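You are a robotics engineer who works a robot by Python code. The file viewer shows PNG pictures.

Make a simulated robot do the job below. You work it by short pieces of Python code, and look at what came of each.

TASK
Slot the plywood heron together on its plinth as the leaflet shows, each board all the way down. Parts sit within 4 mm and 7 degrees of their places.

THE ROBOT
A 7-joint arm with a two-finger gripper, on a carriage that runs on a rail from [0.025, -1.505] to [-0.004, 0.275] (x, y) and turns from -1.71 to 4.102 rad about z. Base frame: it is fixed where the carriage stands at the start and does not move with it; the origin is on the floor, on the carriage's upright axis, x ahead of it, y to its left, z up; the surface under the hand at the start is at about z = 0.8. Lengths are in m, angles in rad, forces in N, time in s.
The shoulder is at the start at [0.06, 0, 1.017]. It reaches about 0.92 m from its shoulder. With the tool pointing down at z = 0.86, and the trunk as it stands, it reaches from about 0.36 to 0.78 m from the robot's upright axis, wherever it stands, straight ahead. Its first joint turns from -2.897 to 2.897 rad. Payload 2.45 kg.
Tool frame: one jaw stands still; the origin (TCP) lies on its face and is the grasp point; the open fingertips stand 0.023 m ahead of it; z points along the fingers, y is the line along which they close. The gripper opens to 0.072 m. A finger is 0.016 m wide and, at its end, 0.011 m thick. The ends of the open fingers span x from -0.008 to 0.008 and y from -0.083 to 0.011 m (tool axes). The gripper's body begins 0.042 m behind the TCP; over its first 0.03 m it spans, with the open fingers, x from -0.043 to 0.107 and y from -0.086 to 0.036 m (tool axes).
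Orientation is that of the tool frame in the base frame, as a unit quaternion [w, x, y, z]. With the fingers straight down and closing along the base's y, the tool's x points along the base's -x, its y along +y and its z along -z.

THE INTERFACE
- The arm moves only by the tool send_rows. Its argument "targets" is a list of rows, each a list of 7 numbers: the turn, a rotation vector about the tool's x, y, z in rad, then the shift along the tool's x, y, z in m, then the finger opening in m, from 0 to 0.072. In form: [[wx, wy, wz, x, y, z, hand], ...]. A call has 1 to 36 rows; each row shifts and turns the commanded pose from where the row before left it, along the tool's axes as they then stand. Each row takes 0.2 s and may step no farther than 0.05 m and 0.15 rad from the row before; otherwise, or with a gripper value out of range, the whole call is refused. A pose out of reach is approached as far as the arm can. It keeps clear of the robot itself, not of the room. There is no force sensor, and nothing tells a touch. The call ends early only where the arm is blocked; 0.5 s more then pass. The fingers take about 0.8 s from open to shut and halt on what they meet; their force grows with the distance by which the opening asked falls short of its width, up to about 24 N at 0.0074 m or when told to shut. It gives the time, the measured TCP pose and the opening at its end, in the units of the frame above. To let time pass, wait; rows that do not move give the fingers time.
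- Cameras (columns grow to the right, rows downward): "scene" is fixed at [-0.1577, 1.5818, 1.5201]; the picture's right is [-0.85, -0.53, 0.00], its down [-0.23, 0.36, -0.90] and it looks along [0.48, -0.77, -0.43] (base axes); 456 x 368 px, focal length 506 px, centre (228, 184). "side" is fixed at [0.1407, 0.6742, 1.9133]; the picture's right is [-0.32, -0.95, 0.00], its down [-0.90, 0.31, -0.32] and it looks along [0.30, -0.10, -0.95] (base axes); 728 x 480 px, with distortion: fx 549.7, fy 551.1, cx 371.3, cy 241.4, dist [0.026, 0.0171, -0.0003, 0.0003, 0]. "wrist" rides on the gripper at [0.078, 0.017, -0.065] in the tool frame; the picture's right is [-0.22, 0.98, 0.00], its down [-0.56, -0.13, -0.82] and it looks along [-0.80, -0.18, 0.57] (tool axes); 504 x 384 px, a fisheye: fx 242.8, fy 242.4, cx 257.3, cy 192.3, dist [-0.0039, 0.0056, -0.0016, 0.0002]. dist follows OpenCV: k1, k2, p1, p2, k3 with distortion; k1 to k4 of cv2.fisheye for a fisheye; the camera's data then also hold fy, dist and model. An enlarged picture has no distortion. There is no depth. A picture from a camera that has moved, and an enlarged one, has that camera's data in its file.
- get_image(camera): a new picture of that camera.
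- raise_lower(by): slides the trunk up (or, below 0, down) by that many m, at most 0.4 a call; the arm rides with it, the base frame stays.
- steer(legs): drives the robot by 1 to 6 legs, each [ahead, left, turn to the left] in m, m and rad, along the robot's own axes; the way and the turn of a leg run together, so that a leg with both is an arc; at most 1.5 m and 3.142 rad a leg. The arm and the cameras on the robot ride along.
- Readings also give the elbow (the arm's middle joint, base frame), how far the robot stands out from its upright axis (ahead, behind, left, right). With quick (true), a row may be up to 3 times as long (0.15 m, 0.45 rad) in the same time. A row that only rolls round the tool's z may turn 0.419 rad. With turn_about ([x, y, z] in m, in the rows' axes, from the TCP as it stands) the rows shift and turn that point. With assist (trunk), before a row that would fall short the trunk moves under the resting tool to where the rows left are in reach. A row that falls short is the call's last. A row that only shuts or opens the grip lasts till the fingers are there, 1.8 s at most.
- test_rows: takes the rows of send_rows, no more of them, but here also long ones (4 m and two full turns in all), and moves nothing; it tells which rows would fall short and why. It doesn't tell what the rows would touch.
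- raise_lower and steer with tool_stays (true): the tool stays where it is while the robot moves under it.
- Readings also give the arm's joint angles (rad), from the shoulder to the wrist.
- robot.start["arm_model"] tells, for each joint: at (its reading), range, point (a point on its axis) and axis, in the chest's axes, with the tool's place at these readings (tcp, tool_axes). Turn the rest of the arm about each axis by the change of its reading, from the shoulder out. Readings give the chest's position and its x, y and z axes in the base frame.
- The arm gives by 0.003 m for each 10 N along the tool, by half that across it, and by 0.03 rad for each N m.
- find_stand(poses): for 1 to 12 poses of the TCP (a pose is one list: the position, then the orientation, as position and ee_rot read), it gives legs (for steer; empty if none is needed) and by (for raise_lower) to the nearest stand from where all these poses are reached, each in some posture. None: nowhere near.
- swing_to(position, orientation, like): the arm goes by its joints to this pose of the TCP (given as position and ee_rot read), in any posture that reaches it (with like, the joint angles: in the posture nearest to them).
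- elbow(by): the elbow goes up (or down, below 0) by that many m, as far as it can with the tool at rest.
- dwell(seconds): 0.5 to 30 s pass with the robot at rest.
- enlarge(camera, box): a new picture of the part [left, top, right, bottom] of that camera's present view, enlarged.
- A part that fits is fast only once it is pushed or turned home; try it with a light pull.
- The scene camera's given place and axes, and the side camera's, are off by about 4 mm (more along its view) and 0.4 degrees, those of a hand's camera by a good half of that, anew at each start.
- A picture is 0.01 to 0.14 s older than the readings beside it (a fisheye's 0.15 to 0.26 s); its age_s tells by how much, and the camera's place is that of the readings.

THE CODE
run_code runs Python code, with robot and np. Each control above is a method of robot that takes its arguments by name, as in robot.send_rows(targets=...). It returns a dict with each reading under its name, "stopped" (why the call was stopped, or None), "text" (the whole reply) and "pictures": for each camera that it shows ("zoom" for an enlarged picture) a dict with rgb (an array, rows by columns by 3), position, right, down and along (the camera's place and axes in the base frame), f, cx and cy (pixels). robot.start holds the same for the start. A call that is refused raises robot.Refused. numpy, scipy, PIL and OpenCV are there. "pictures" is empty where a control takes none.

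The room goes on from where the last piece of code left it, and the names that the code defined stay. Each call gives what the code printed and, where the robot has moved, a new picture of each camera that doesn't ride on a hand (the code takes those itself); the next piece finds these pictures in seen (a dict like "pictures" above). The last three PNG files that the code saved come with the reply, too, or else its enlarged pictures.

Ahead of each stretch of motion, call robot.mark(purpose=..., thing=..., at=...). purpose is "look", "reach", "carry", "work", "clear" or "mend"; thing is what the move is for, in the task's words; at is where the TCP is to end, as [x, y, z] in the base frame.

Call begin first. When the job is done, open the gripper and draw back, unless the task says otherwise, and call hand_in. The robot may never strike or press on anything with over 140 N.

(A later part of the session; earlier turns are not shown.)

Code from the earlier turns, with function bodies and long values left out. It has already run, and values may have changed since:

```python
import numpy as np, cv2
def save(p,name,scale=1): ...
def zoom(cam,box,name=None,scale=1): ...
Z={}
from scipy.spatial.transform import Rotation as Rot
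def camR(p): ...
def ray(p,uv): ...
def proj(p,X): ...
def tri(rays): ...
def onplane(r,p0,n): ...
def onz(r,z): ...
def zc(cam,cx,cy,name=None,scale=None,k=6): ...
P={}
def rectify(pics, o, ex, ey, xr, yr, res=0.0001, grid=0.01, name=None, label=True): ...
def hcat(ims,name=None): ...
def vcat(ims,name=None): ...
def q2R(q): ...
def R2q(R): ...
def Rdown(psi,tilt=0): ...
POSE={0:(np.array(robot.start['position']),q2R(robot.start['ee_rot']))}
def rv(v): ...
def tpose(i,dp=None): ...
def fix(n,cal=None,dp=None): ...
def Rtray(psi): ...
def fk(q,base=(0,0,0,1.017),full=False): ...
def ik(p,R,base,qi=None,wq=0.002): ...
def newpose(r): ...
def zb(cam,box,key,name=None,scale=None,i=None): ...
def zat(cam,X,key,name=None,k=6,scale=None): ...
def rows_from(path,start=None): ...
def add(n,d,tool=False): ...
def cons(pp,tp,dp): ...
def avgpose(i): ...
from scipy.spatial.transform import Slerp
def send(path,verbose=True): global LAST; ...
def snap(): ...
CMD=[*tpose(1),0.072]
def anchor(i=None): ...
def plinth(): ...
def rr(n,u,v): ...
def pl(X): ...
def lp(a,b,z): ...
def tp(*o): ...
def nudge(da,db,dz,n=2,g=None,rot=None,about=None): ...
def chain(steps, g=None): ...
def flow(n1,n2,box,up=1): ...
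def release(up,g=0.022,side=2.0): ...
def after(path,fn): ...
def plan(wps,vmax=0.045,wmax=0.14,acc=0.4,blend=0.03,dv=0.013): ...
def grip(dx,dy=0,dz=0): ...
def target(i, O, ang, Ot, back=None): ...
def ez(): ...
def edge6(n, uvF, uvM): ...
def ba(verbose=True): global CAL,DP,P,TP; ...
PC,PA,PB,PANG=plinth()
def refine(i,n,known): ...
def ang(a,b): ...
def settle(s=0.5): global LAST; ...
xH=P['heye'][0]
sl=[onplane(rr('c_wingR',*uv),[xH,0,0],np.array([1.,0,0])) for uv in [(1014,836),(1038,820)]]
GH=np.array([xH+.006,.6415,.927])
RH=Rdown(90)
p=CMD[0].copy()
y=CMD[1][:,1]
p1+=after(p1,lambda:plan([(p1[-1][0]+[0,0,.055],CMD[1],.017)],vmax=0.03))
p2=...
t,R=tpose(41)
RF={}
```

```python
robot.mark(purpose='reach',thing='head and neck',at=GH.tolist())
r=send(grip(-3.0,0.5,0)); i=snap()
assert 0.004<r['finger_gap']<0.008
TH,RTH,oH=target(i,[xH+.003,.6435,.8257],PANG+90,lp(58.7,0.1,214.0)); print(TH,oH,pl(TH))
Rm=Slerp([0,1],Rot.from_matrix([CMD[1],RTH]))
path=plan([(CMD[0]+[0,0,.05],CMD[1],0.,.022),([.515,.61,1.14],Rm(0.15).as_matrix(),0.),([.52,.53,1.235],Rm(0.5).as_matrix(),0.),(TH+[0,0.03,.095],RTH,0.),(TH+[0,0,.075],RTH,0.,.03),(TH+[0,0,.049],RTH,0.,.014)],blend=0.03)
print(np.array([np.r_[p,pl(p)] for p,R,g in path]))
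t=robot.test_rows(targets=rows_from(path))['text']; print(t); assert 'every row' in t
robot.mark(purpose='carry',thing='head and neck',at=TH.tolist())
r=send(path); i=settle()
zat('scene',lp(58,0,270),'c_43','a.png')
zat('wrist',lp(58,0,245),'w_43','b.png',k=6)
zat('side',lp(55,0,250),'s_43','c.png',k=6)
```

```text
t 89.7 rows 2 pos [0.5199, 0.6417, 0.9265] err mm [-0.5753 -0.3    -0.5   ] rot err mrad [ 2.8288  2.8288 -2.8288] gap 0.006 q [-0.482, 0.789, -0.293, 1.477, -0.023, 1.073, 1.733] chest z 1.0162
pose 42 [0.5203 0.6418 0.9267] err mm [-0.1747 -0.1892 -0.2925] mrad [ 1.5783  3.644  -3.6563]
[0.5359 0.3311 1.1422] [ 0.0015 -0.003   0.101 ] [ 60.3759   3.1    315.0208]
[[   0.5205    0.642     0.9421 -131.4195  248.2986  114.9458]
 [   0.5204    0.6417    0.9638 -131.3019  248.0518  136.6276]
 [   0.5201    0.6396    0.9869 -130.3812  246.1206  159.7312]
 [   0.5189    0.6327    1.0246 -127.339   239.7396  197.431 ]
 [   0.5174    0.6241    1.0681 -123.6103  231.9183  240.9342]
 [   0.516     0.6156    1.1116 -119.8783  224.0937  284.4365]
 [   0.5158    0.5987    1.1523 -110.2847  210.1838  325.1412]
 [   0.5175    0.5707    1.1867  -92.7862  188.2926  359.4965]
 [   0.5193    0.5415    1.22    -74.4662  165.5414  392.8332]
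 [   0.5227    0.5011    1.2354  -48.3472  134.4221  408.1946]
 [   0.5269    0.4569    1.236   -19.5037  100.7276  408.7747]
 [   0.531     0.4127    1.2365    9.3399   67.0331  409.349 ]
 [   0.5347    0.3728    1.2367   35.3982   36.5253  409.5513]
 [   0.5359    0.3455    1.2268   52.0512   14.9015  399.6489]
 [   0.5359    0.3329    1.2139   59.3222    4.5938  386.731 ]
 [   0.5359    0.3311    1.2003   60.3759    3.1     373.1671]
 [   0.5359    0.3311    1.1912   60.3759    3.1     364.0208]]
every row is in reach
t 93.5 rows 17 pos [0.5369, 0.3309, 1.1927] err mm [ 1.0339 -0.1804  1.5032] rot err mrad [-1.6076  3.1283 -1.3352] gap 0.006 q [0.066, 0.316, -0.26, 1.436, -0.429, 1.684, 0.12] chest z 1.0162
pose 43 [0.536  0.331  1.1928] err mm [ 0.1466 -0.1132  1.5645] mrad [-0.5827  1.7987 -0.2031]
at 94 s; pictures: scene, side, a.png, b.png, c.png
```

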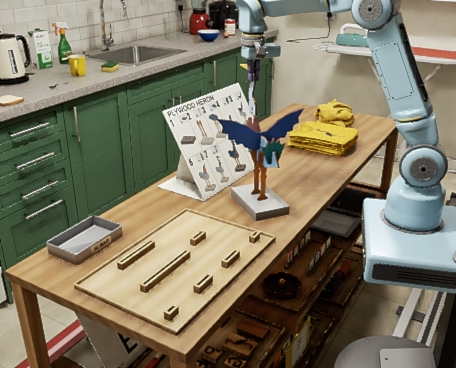

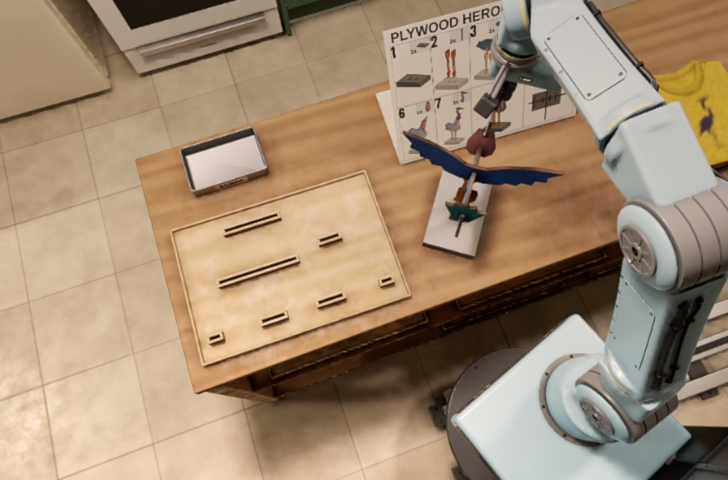

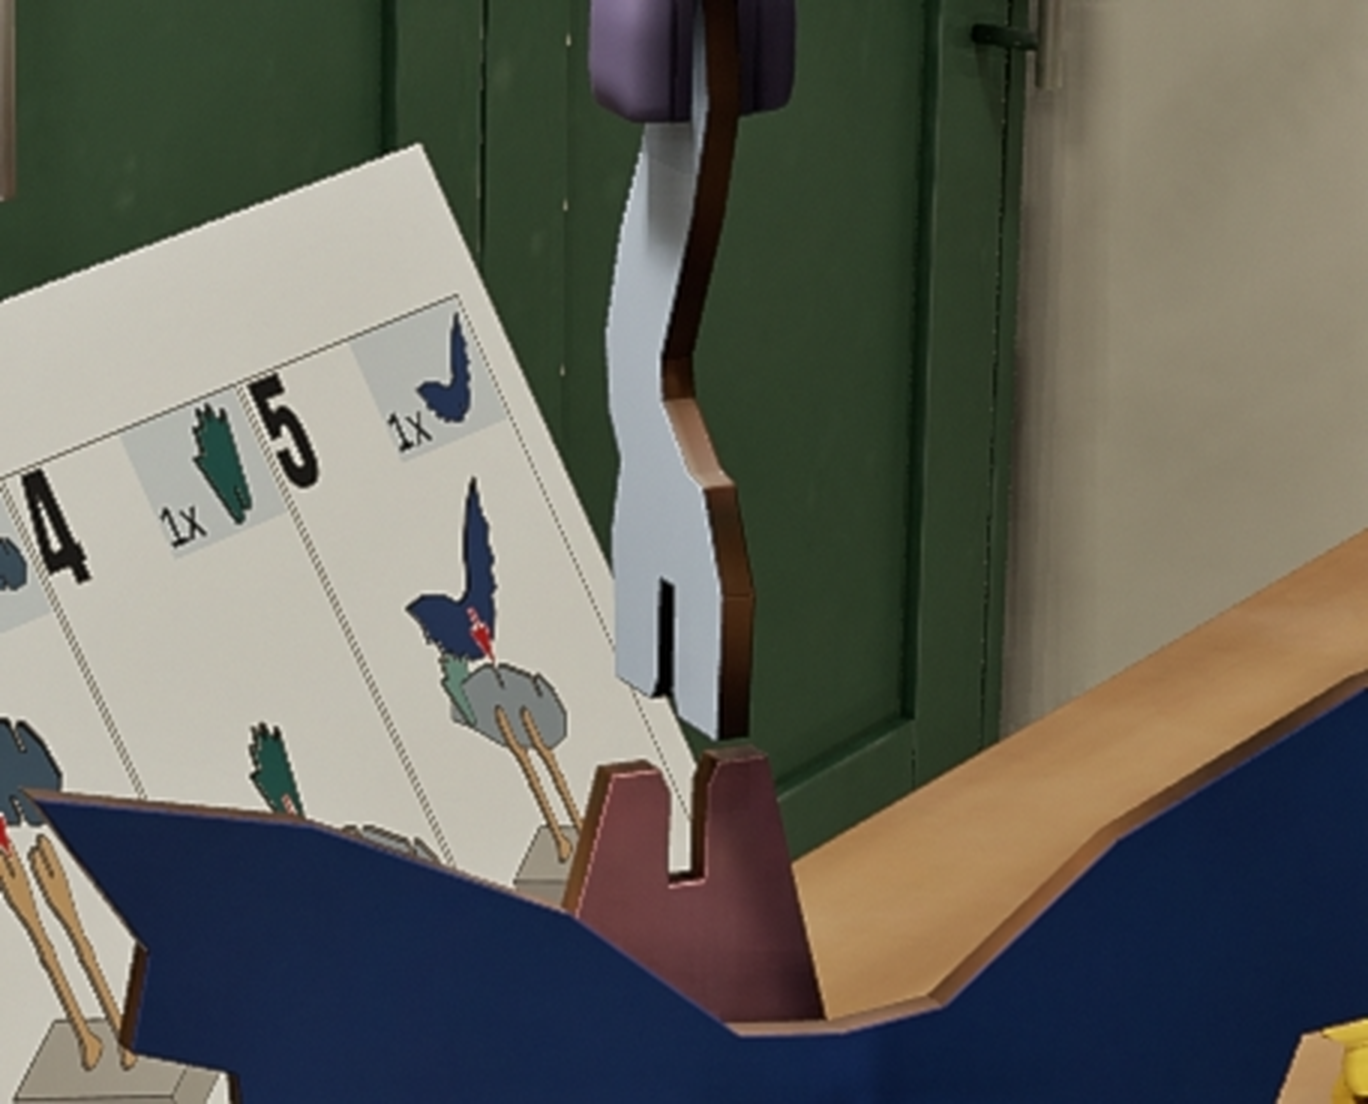

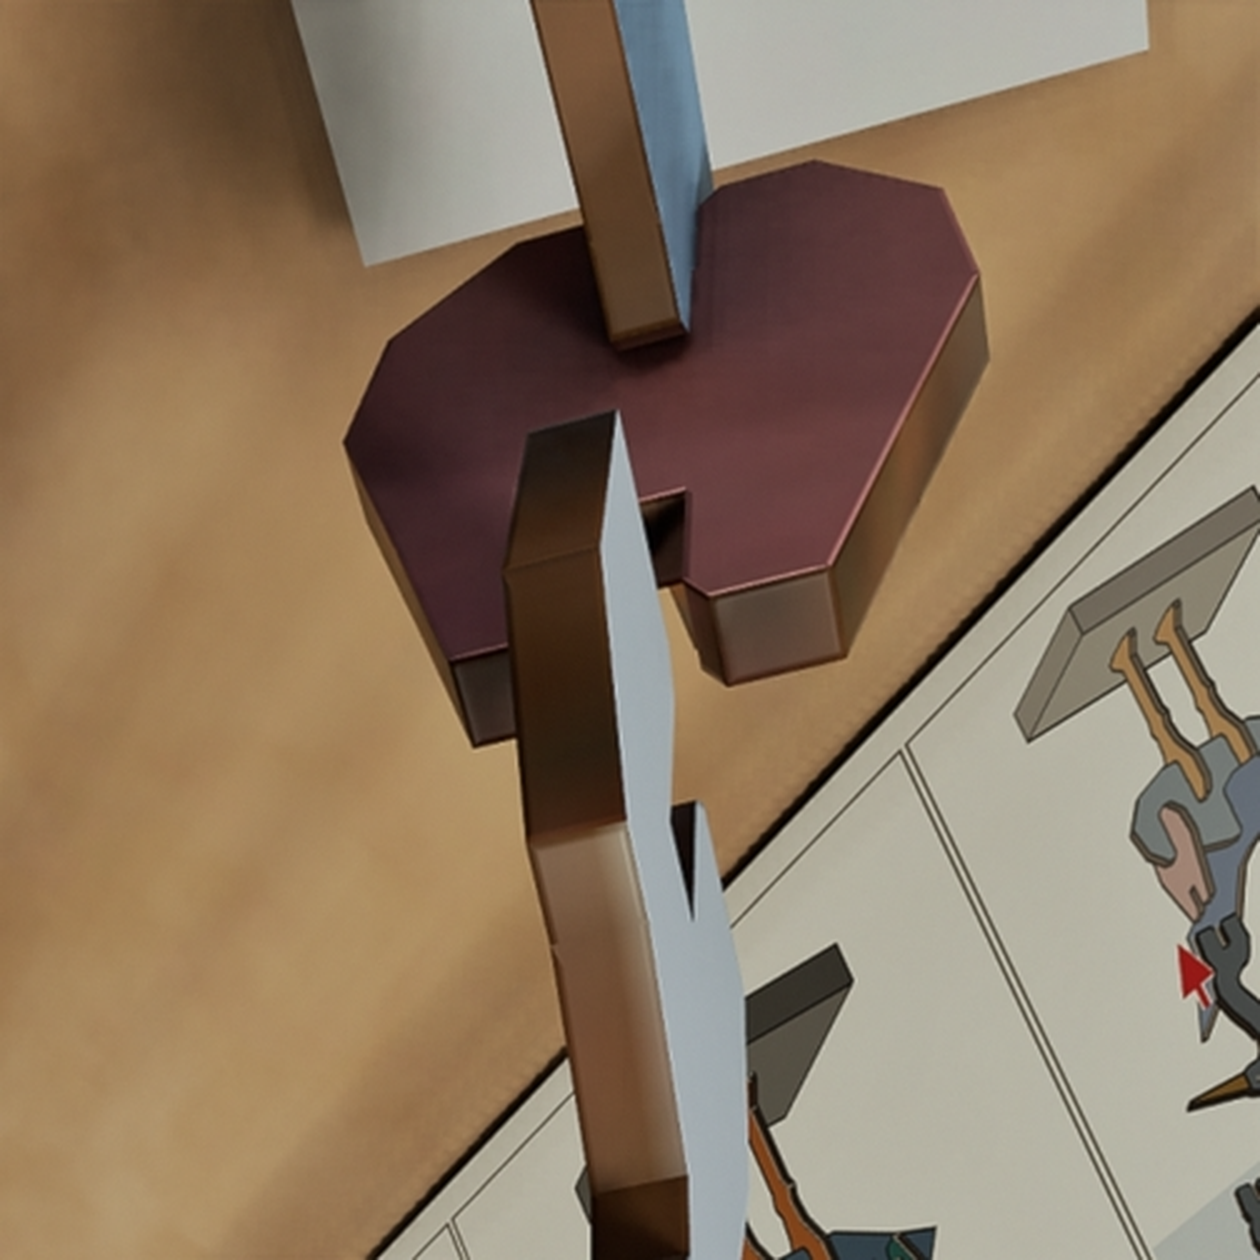

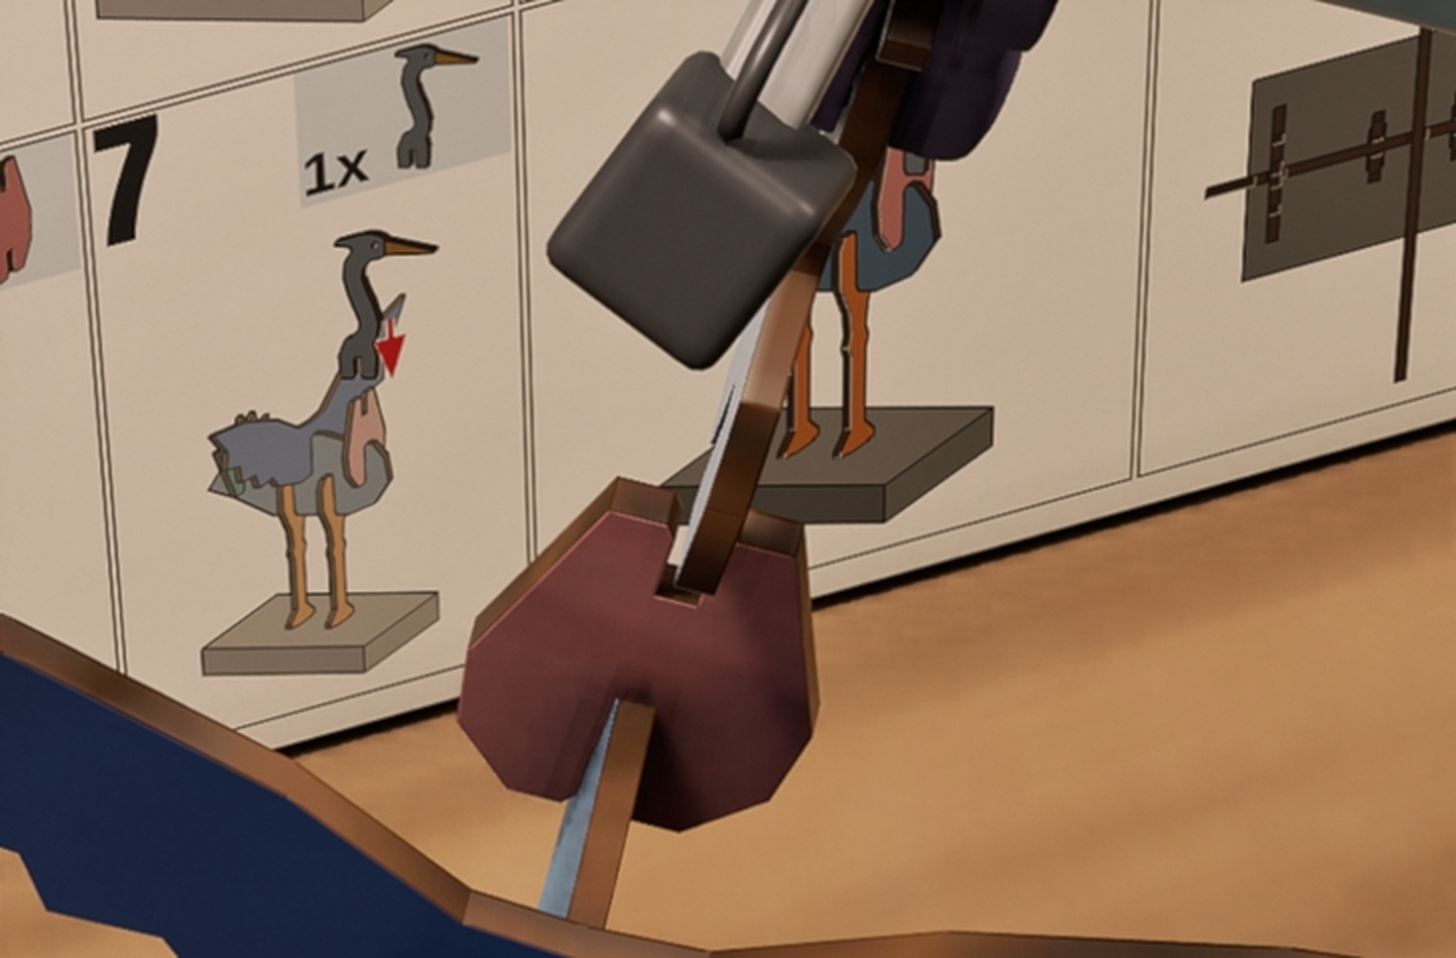

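```python
t,R=tpose(43); print('tcp',pl(t),'y axis a,z',R[:,1]@PA,R[2,1])
refine(43,'w_43',[(RF['L'],(832,566)),(RF['R'],(451,660)),(RF['Li'],(709,595)),(RF['sL'],(687,488)),(P['p1'],(1148,48)),(P['p2'],(366,267))])
t,R=tpose(43); print('tcp',pl(t))
F=[]
for o in [[('c_43',718,740),('s_43',676,585)],[('c_43',748,736),('s_43',714,595)],[('c_43',705,489),('s_43',742,403)],[('c_43',718,740),('w_43',618,409)],[('s_43',676,585),('w_43',618,409)],[('c_43',660,578),('w_43',693,920)],[('c_43',675,586),('w_43',671,821)],[('c_43',652,697),('w_43',696,801)]]:
    X,e=tp(*o); print(pl(X),round(e,2)); F.append(X)
for uv in [(660,578),(675,586),(652,697),(677,713),(718,740),(616,677)]: print(uv,pl(onplane(rr('c_43',*uv),F[0],PB)))
```

```text
tcp [ 60.5609   3.092  365.5853] y axis a,z 0.00020222148637995995 -0.0015130437183395137
refine [ 0.1789 -0.06   -0.1061 -0.4551  0.8135 -0.7072] res px [-1.4  1.1 -0.6 -1.6  2.4 -0.9  0.2  1.7 -0.4 -0.1 -0.5 -0.4]
tcp [ 60.7417   3.1461 365.4792]
[ 40.7764   2.5308 243.7231] 0.02
[ 40.821   -2.9833 243.6771] 0.09
[ 47.5439   2.5742 283.5153] 0.11
[ 40.5749   2.8223 243.8245] 0.19
[ 40.7474   2.7605 243.6973] 0.22
[ 62.8825   2.9673 264.6117] 0.04
[ 56.4159   3.1927 265.0844] 0.11
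[ 64.7081   2.729  243.9467] 0.24
(660, 578) [ 63.7046   2.5308 264.3277]
(675, 586) [ 58.0375   2.5308 264.5677]
(652, 697) [ 65.674    2.5308 243.671 ]
(677, 713) [ 56.1476   2.5308 243.7414]
(718, 740) [ 40.7353   2.5308 243.73  ]
(616, 677) [ 79.5483   2.5308 243.0551]
at 94 s; pictures: none, as the robot has not moved
```

```python
e0=ez(); z0=pl(POSE[43][0])[2]; zseat=z0-50.7; ab0=pl(POSE[43][0])[:2]+[-1.0,0.3]
robot.mark(purpose='work',thing='head and neck',at=TH.tolist())
r=send(chain([(-.8,.2,-3.5),(-1,.3,-7),(-1,.3,-10.5),(-1,.3,-14),(-1,.3,-17)])); i=snap(); print(pl(POSE[i][0]),ab0,zseat)
zat('scene',lp(58,0,270),'c_44','a.png')
mv=flow('c_43','c_44',(20,770,300,1080)); print('wing',mv)
if ez()-e0<1.5 and np.abs(mv[0]).max()<5:
    now=pl(POSE[i][0]); rem=now[2]-zseat; d=np.clip(0.6*(ab0-now[:2]),-1.2,1.2); print(d)
    r=send(chain([(d[0]*.5,d[1]*.5,-rem*.2),(*d,-rem*.45),(*d,-rem*.7),(*d,-rem*.9),(*d,-rem-1.2),(*d,-rem-1.2)])); i=snap(); print(pl(POSE[i][0]))
    zat('scene',lp(58,0,270),'c_45','b.png')
    zat('wrist',lp(58,0,225),'w_45','c.png',k=5)
    print('wing',flow('c_43','c_45',(20,770,300,1080)))
```

```text
t 95.5 rows 5 pos [0.5359, 0.3321, 1.1735] err mm [ 0.6781  0.198  -0.6968] rot err mrad [-1.6076  3.1283 -1.3352] gap 0.006 q [0.061, 0.321, -0.258, 1.484, -0.398, 1.614, 0.152] chest z 1.0162
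pose 44 [0.5362 0.3325 1.1736] err mm [ 0.9744  0.6139 -0.6027] mrad [-1.1931  1.7341 -0.6108]
[ 59.8183   4.4633 346.4181] [59.5609  3.392 ] 314.8853430227092
wing (array([0.0064, 0.0054], dtype=float32), 0.9995843319980157)
[-0.1544 -0.6428]
t 96.7 rows 6 pos [0.5343, 0.3315, 1.1418] err mm [-0.4252  0.0343  0.3359] rot err mrad [-2.2131  1.222  -3.2411] gap 0.006 q [0.061, 0.33, -0.257, 1.569, -0.346, 1.491, 0.194] chest z 1.0163
pose 45 [0.5343 0.3315 1.142 ] err mm [-0.4309  0.0177  0.5531] mrad [-2.5922  0.6067 -1.8178]
[ 58.8592   2.5232 314.8411]
wing (array([-0.7947, -2.0424], dtype=float32), 0.9885239121113186)
at 97 s; pictures: scene, side, a.png, b.png, c.png
```

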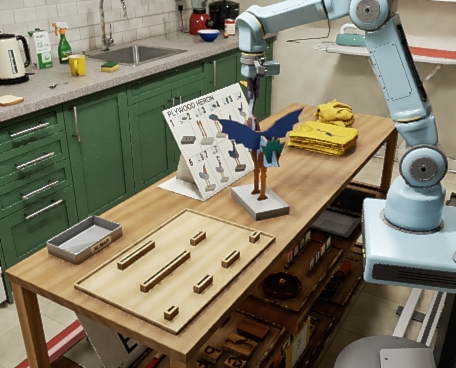

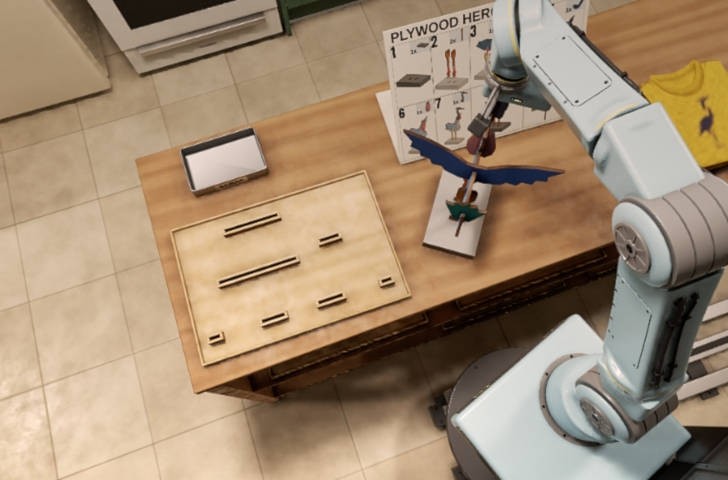

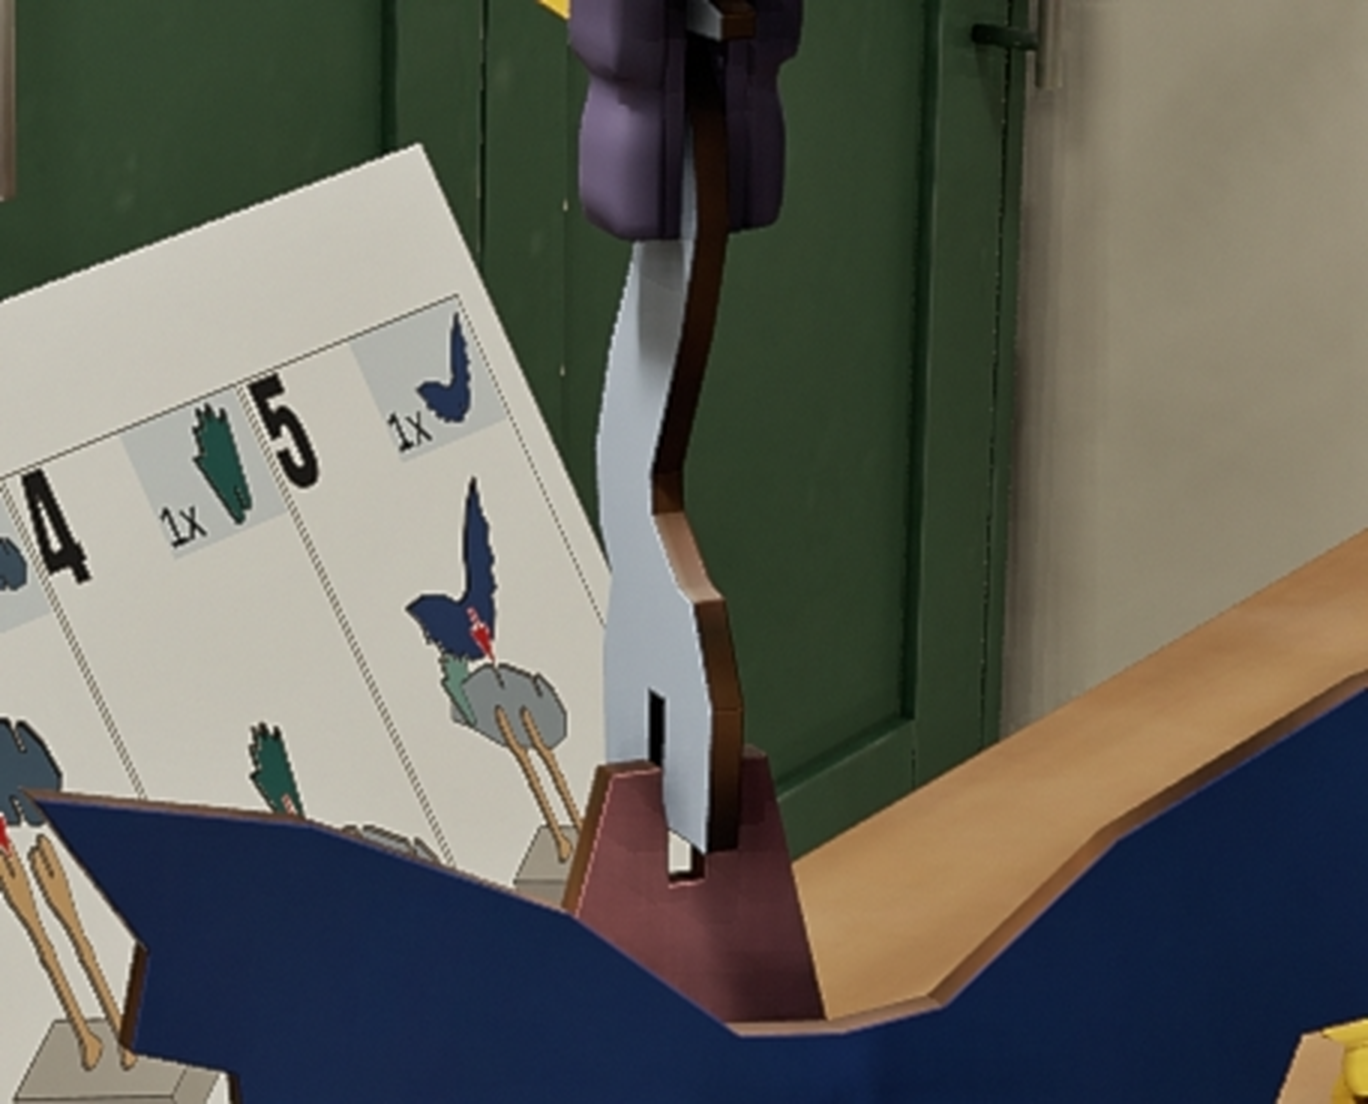

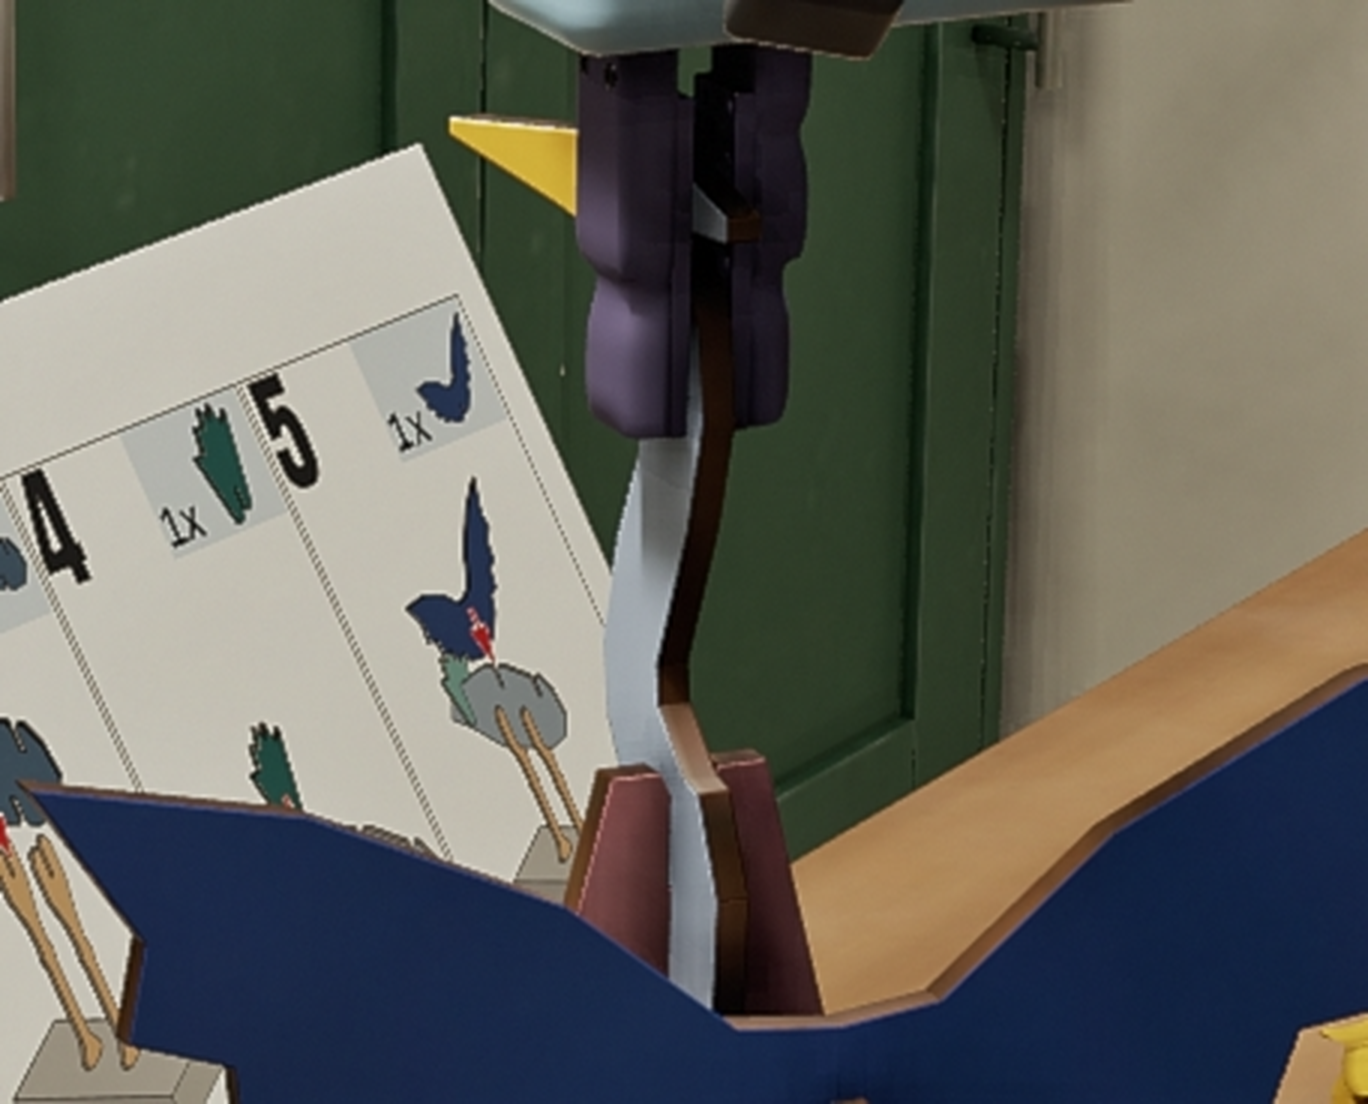

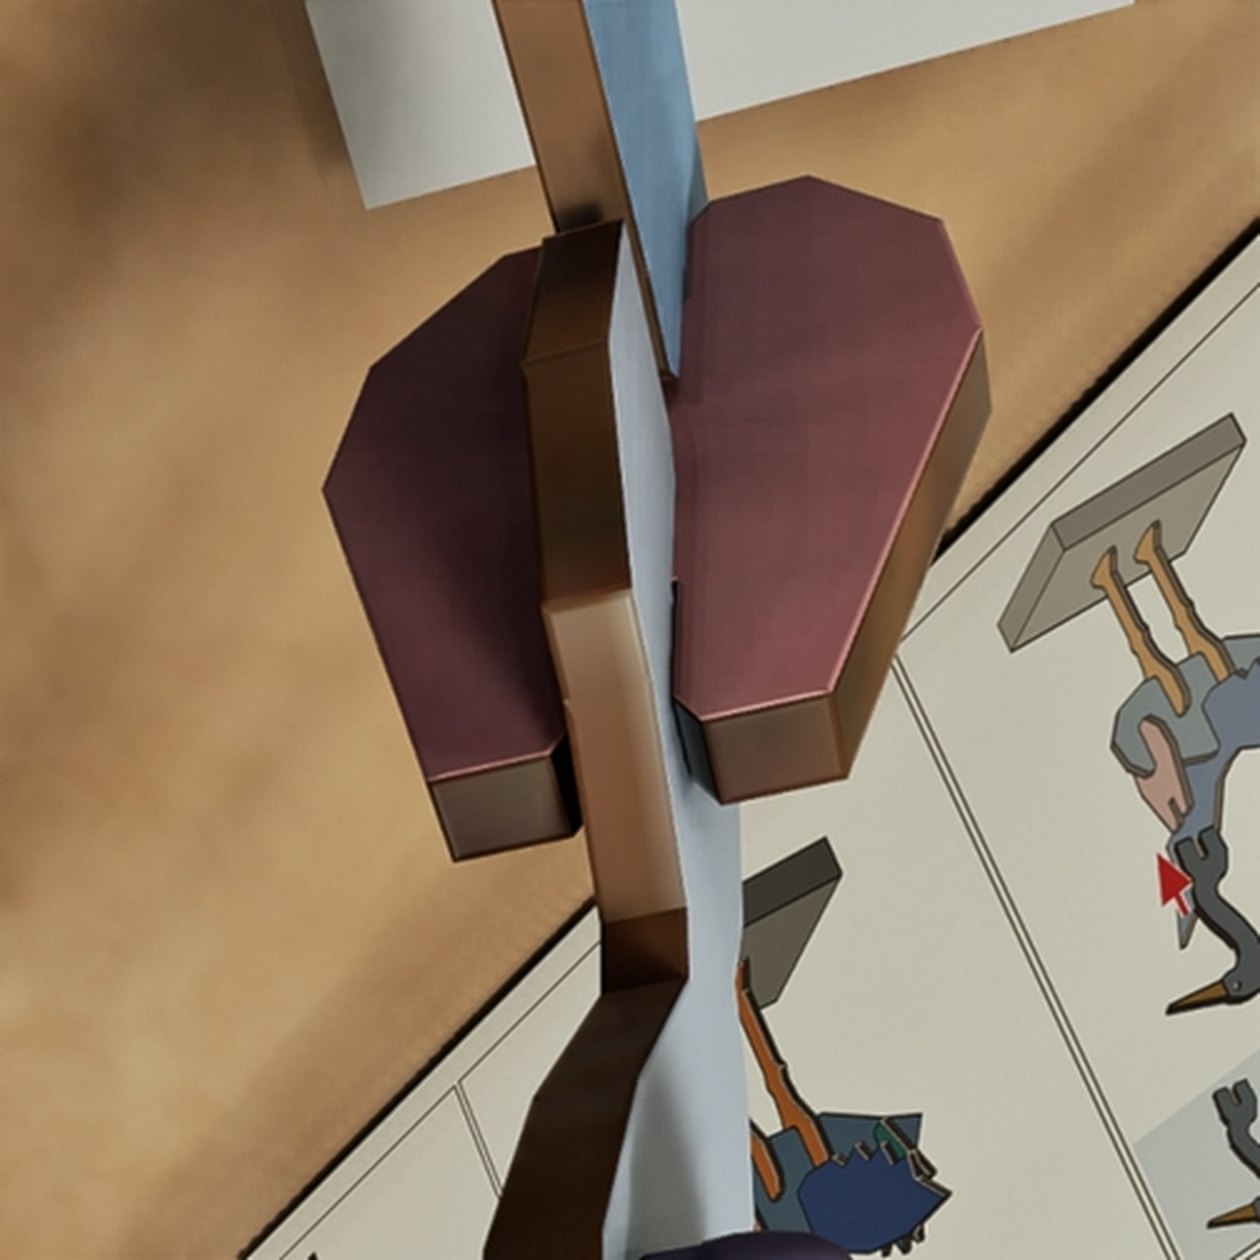

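```python
p1=release(1.5,g=0.022,side=3.5)
end=np.array([0.44,0.30,1.25])
p1+=after(p1,lambda:plan([(p1[-1][0]+[0,0,.075],CMD[1],.022,0.03),(end,CMD[1],.06,0.04)],vmax=0.04,blend=0.02))
for p,R,g in p1: print(pl(p).round(1),g)
r=robot.test_rows(targets=rows_from(p1)); print(r['text'])
```

```text
[ 59.2   2.8 315.8] 0.0
[ 59.2   2.8 315.8] 0.022
[ 59.2   6.3 318.8] 0.022
[ 59.2   6.3 334.1] 0.022
[ 59.2   6.3 363. ] 0.022
[ 55.9   1.6 391.2] 0.06
[ 36.3 -26.2 405. ] 0.06
[ 17.2 -53.2 414.4] 0.06
[  5.1 -70.3 420.3] 0.06
[ -0.  -77.6 422.8] 0.06
every row is in reach
at 97 s; pictures: scene, side
```

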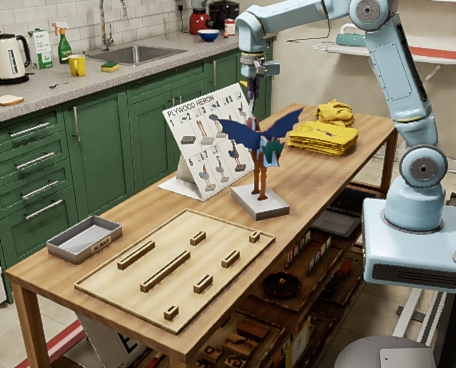

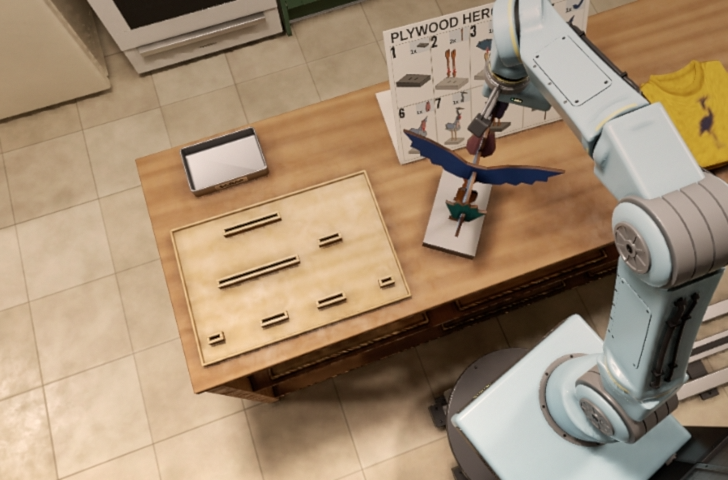

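```python
robot.mark(purpose='clear',thing='head and neck',at=[float(v) for v in end])
send(p1)
i=settle()
zat('scene',lp(0,0,170),'c_fin','a.png',2.0) if False else None
```

```text
t 99.4 rows 10 pos [0.4396, 0.3008, 1.2506] err mm [-0.4  0.8  0.6] rot err mrad [-1.6076  3.1283 -1.3352] gap 0.06 q [0.056, 0.059, -0.271, 1.593, -0.548, 1.805, 0.066] chest z 1.0162
pose 46 [0.4399 0.3009 1.2505] err mm [-0.1158  0.8922  0.5056] mrad [-2.0156  2.3797 -0.1427]
at 100 s; pictures: scene, side
```

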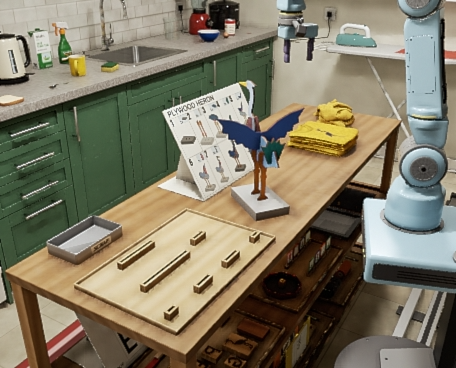

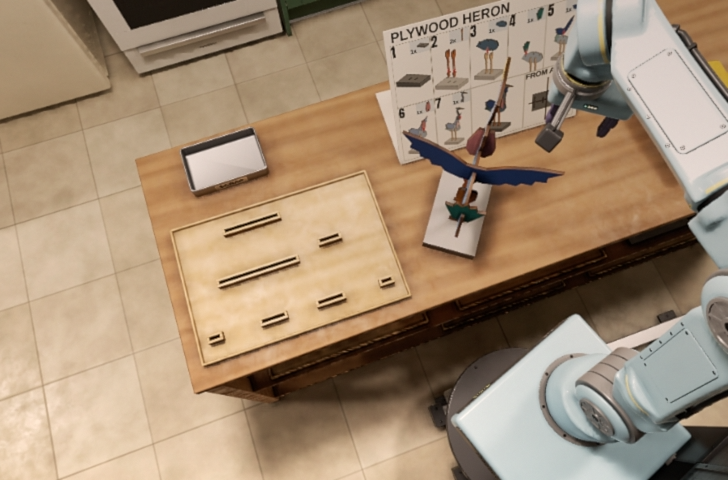

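```python
zat('scene',lp(0,0,175),'c_fin','a.png',2.3)
zat('side',lp(0,0,200),'s_fin','b.png',2.2)
w=robot.get_image(camera='wrist')['pictures']['wrist']; save(w,'c.png',2)
```

```text
at 100 s; pictures: a.png, b.png, c.png
```

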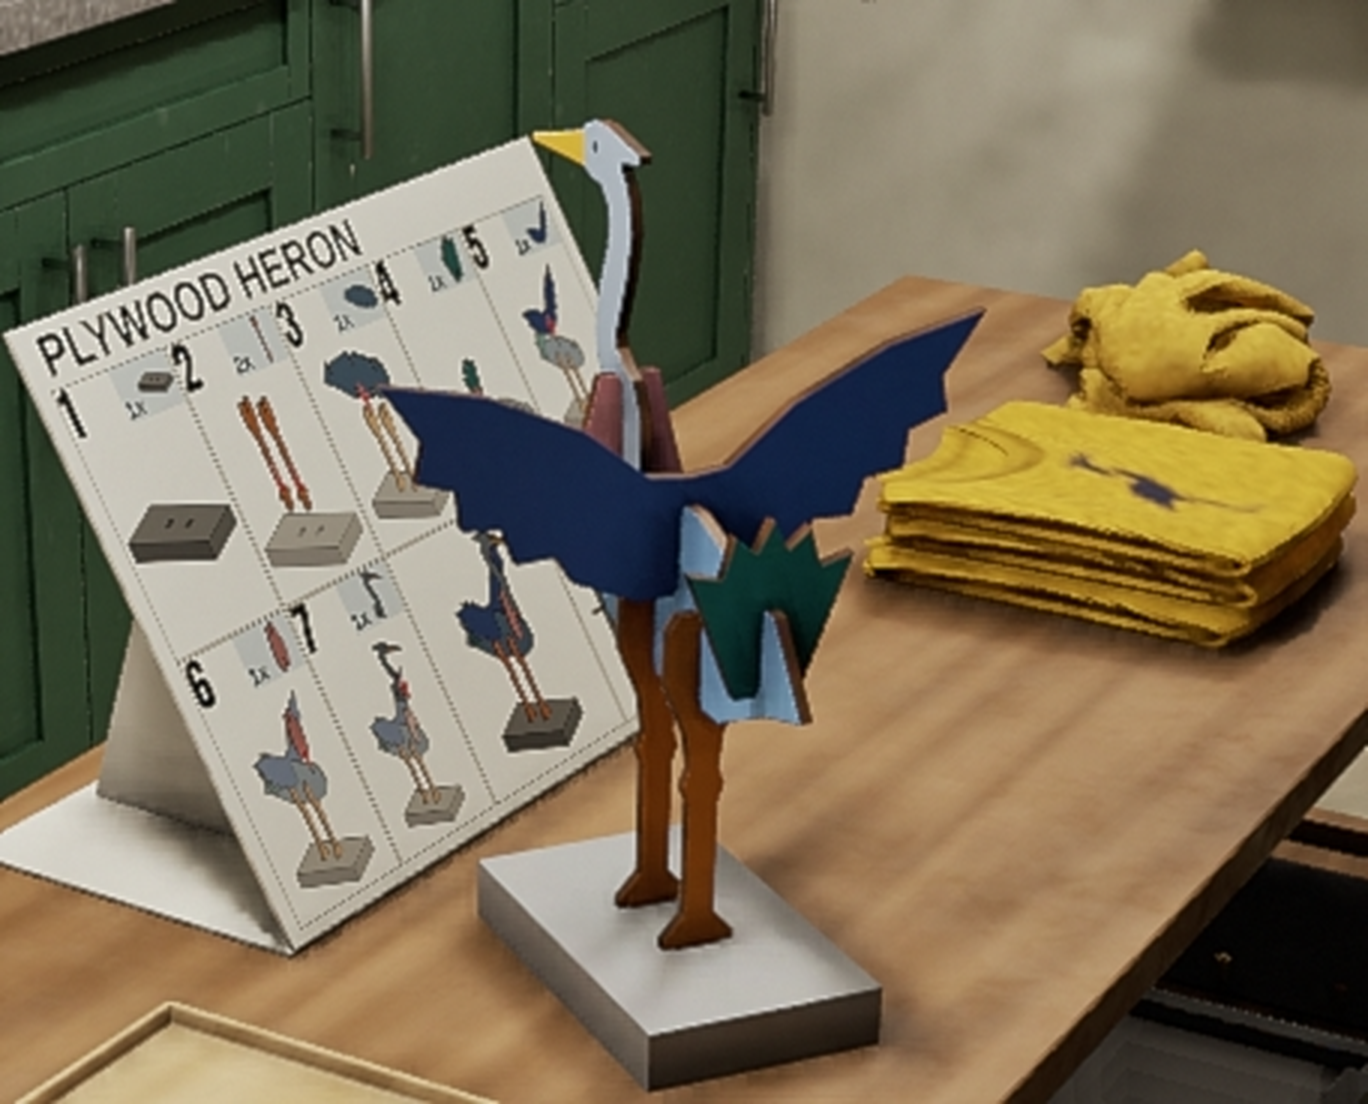

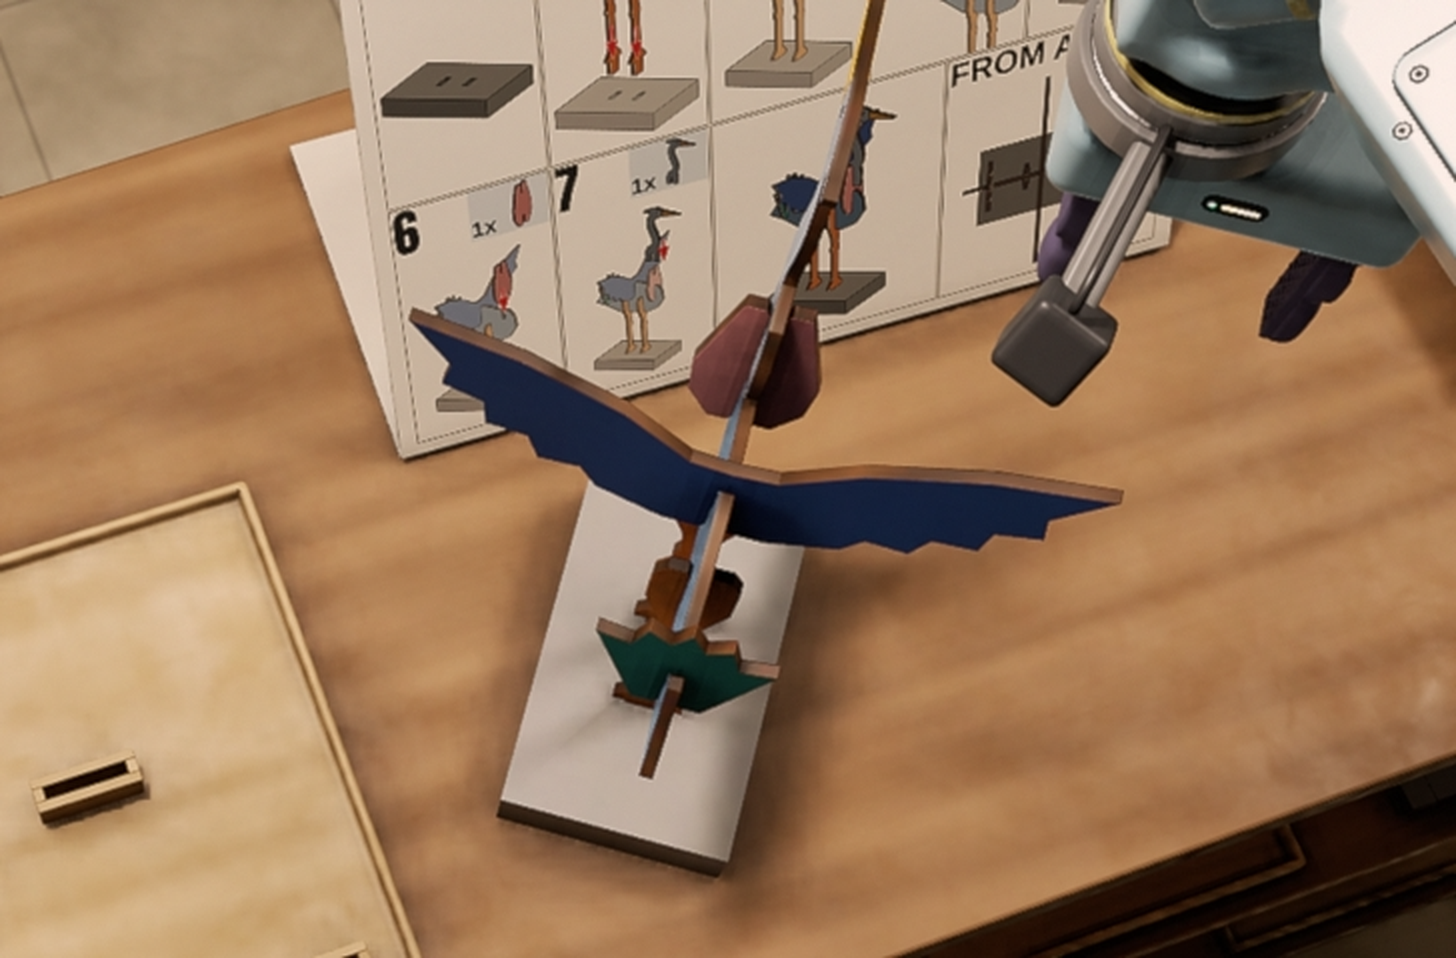

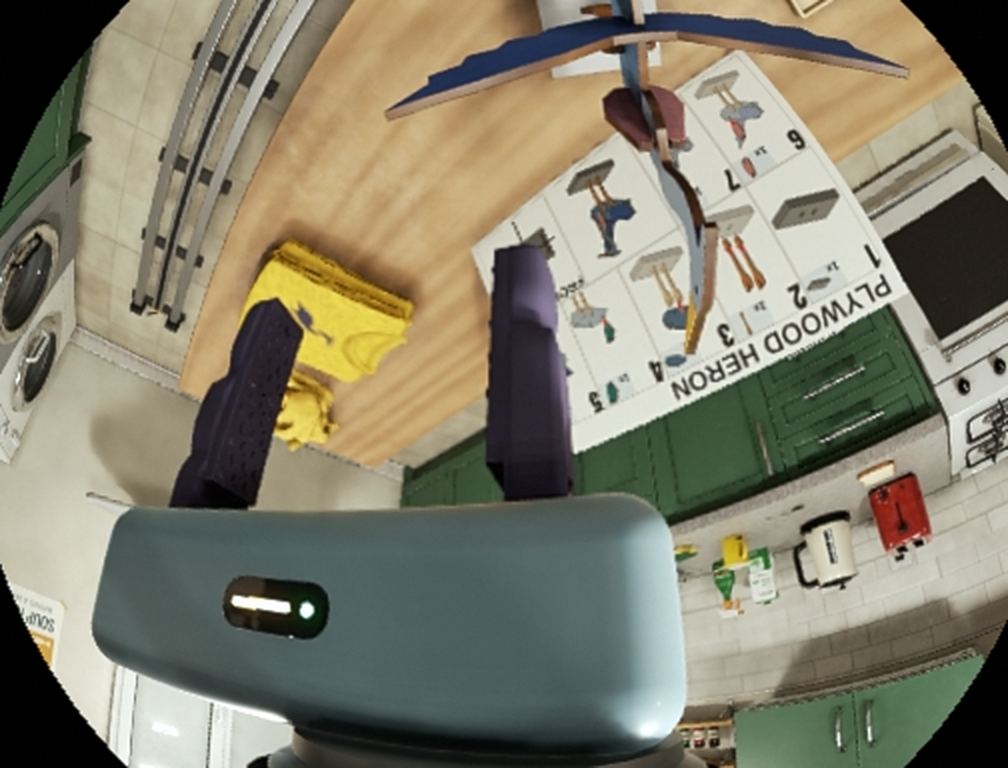

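```python
zat('scene',lp(58,0,270),'c_46','a.png',6)
for box in [(20,770,300,1080)]:
    print(flow('c_43','c_46',box))
zat('scene',lp(-50,0,165),'c_46b','b.png',6)
zat('side',lp(58,0,250),'s_46','c.png',6)
print([k for k in Z if k.startswith('c_4') or k.startswith('s_4')])
```

```text
(array([-0.0121,  0.0906], dtype=float32), 0.9987140430896212)
['c_4', 's_4', 'c_40', 'c_41', 's_41', 'c_43', 's_43', 'c_44', 'c_45', 'c_46', 'c_46b', 's_46']
at 100 s; pictures: a.png, b.png, c.png
```

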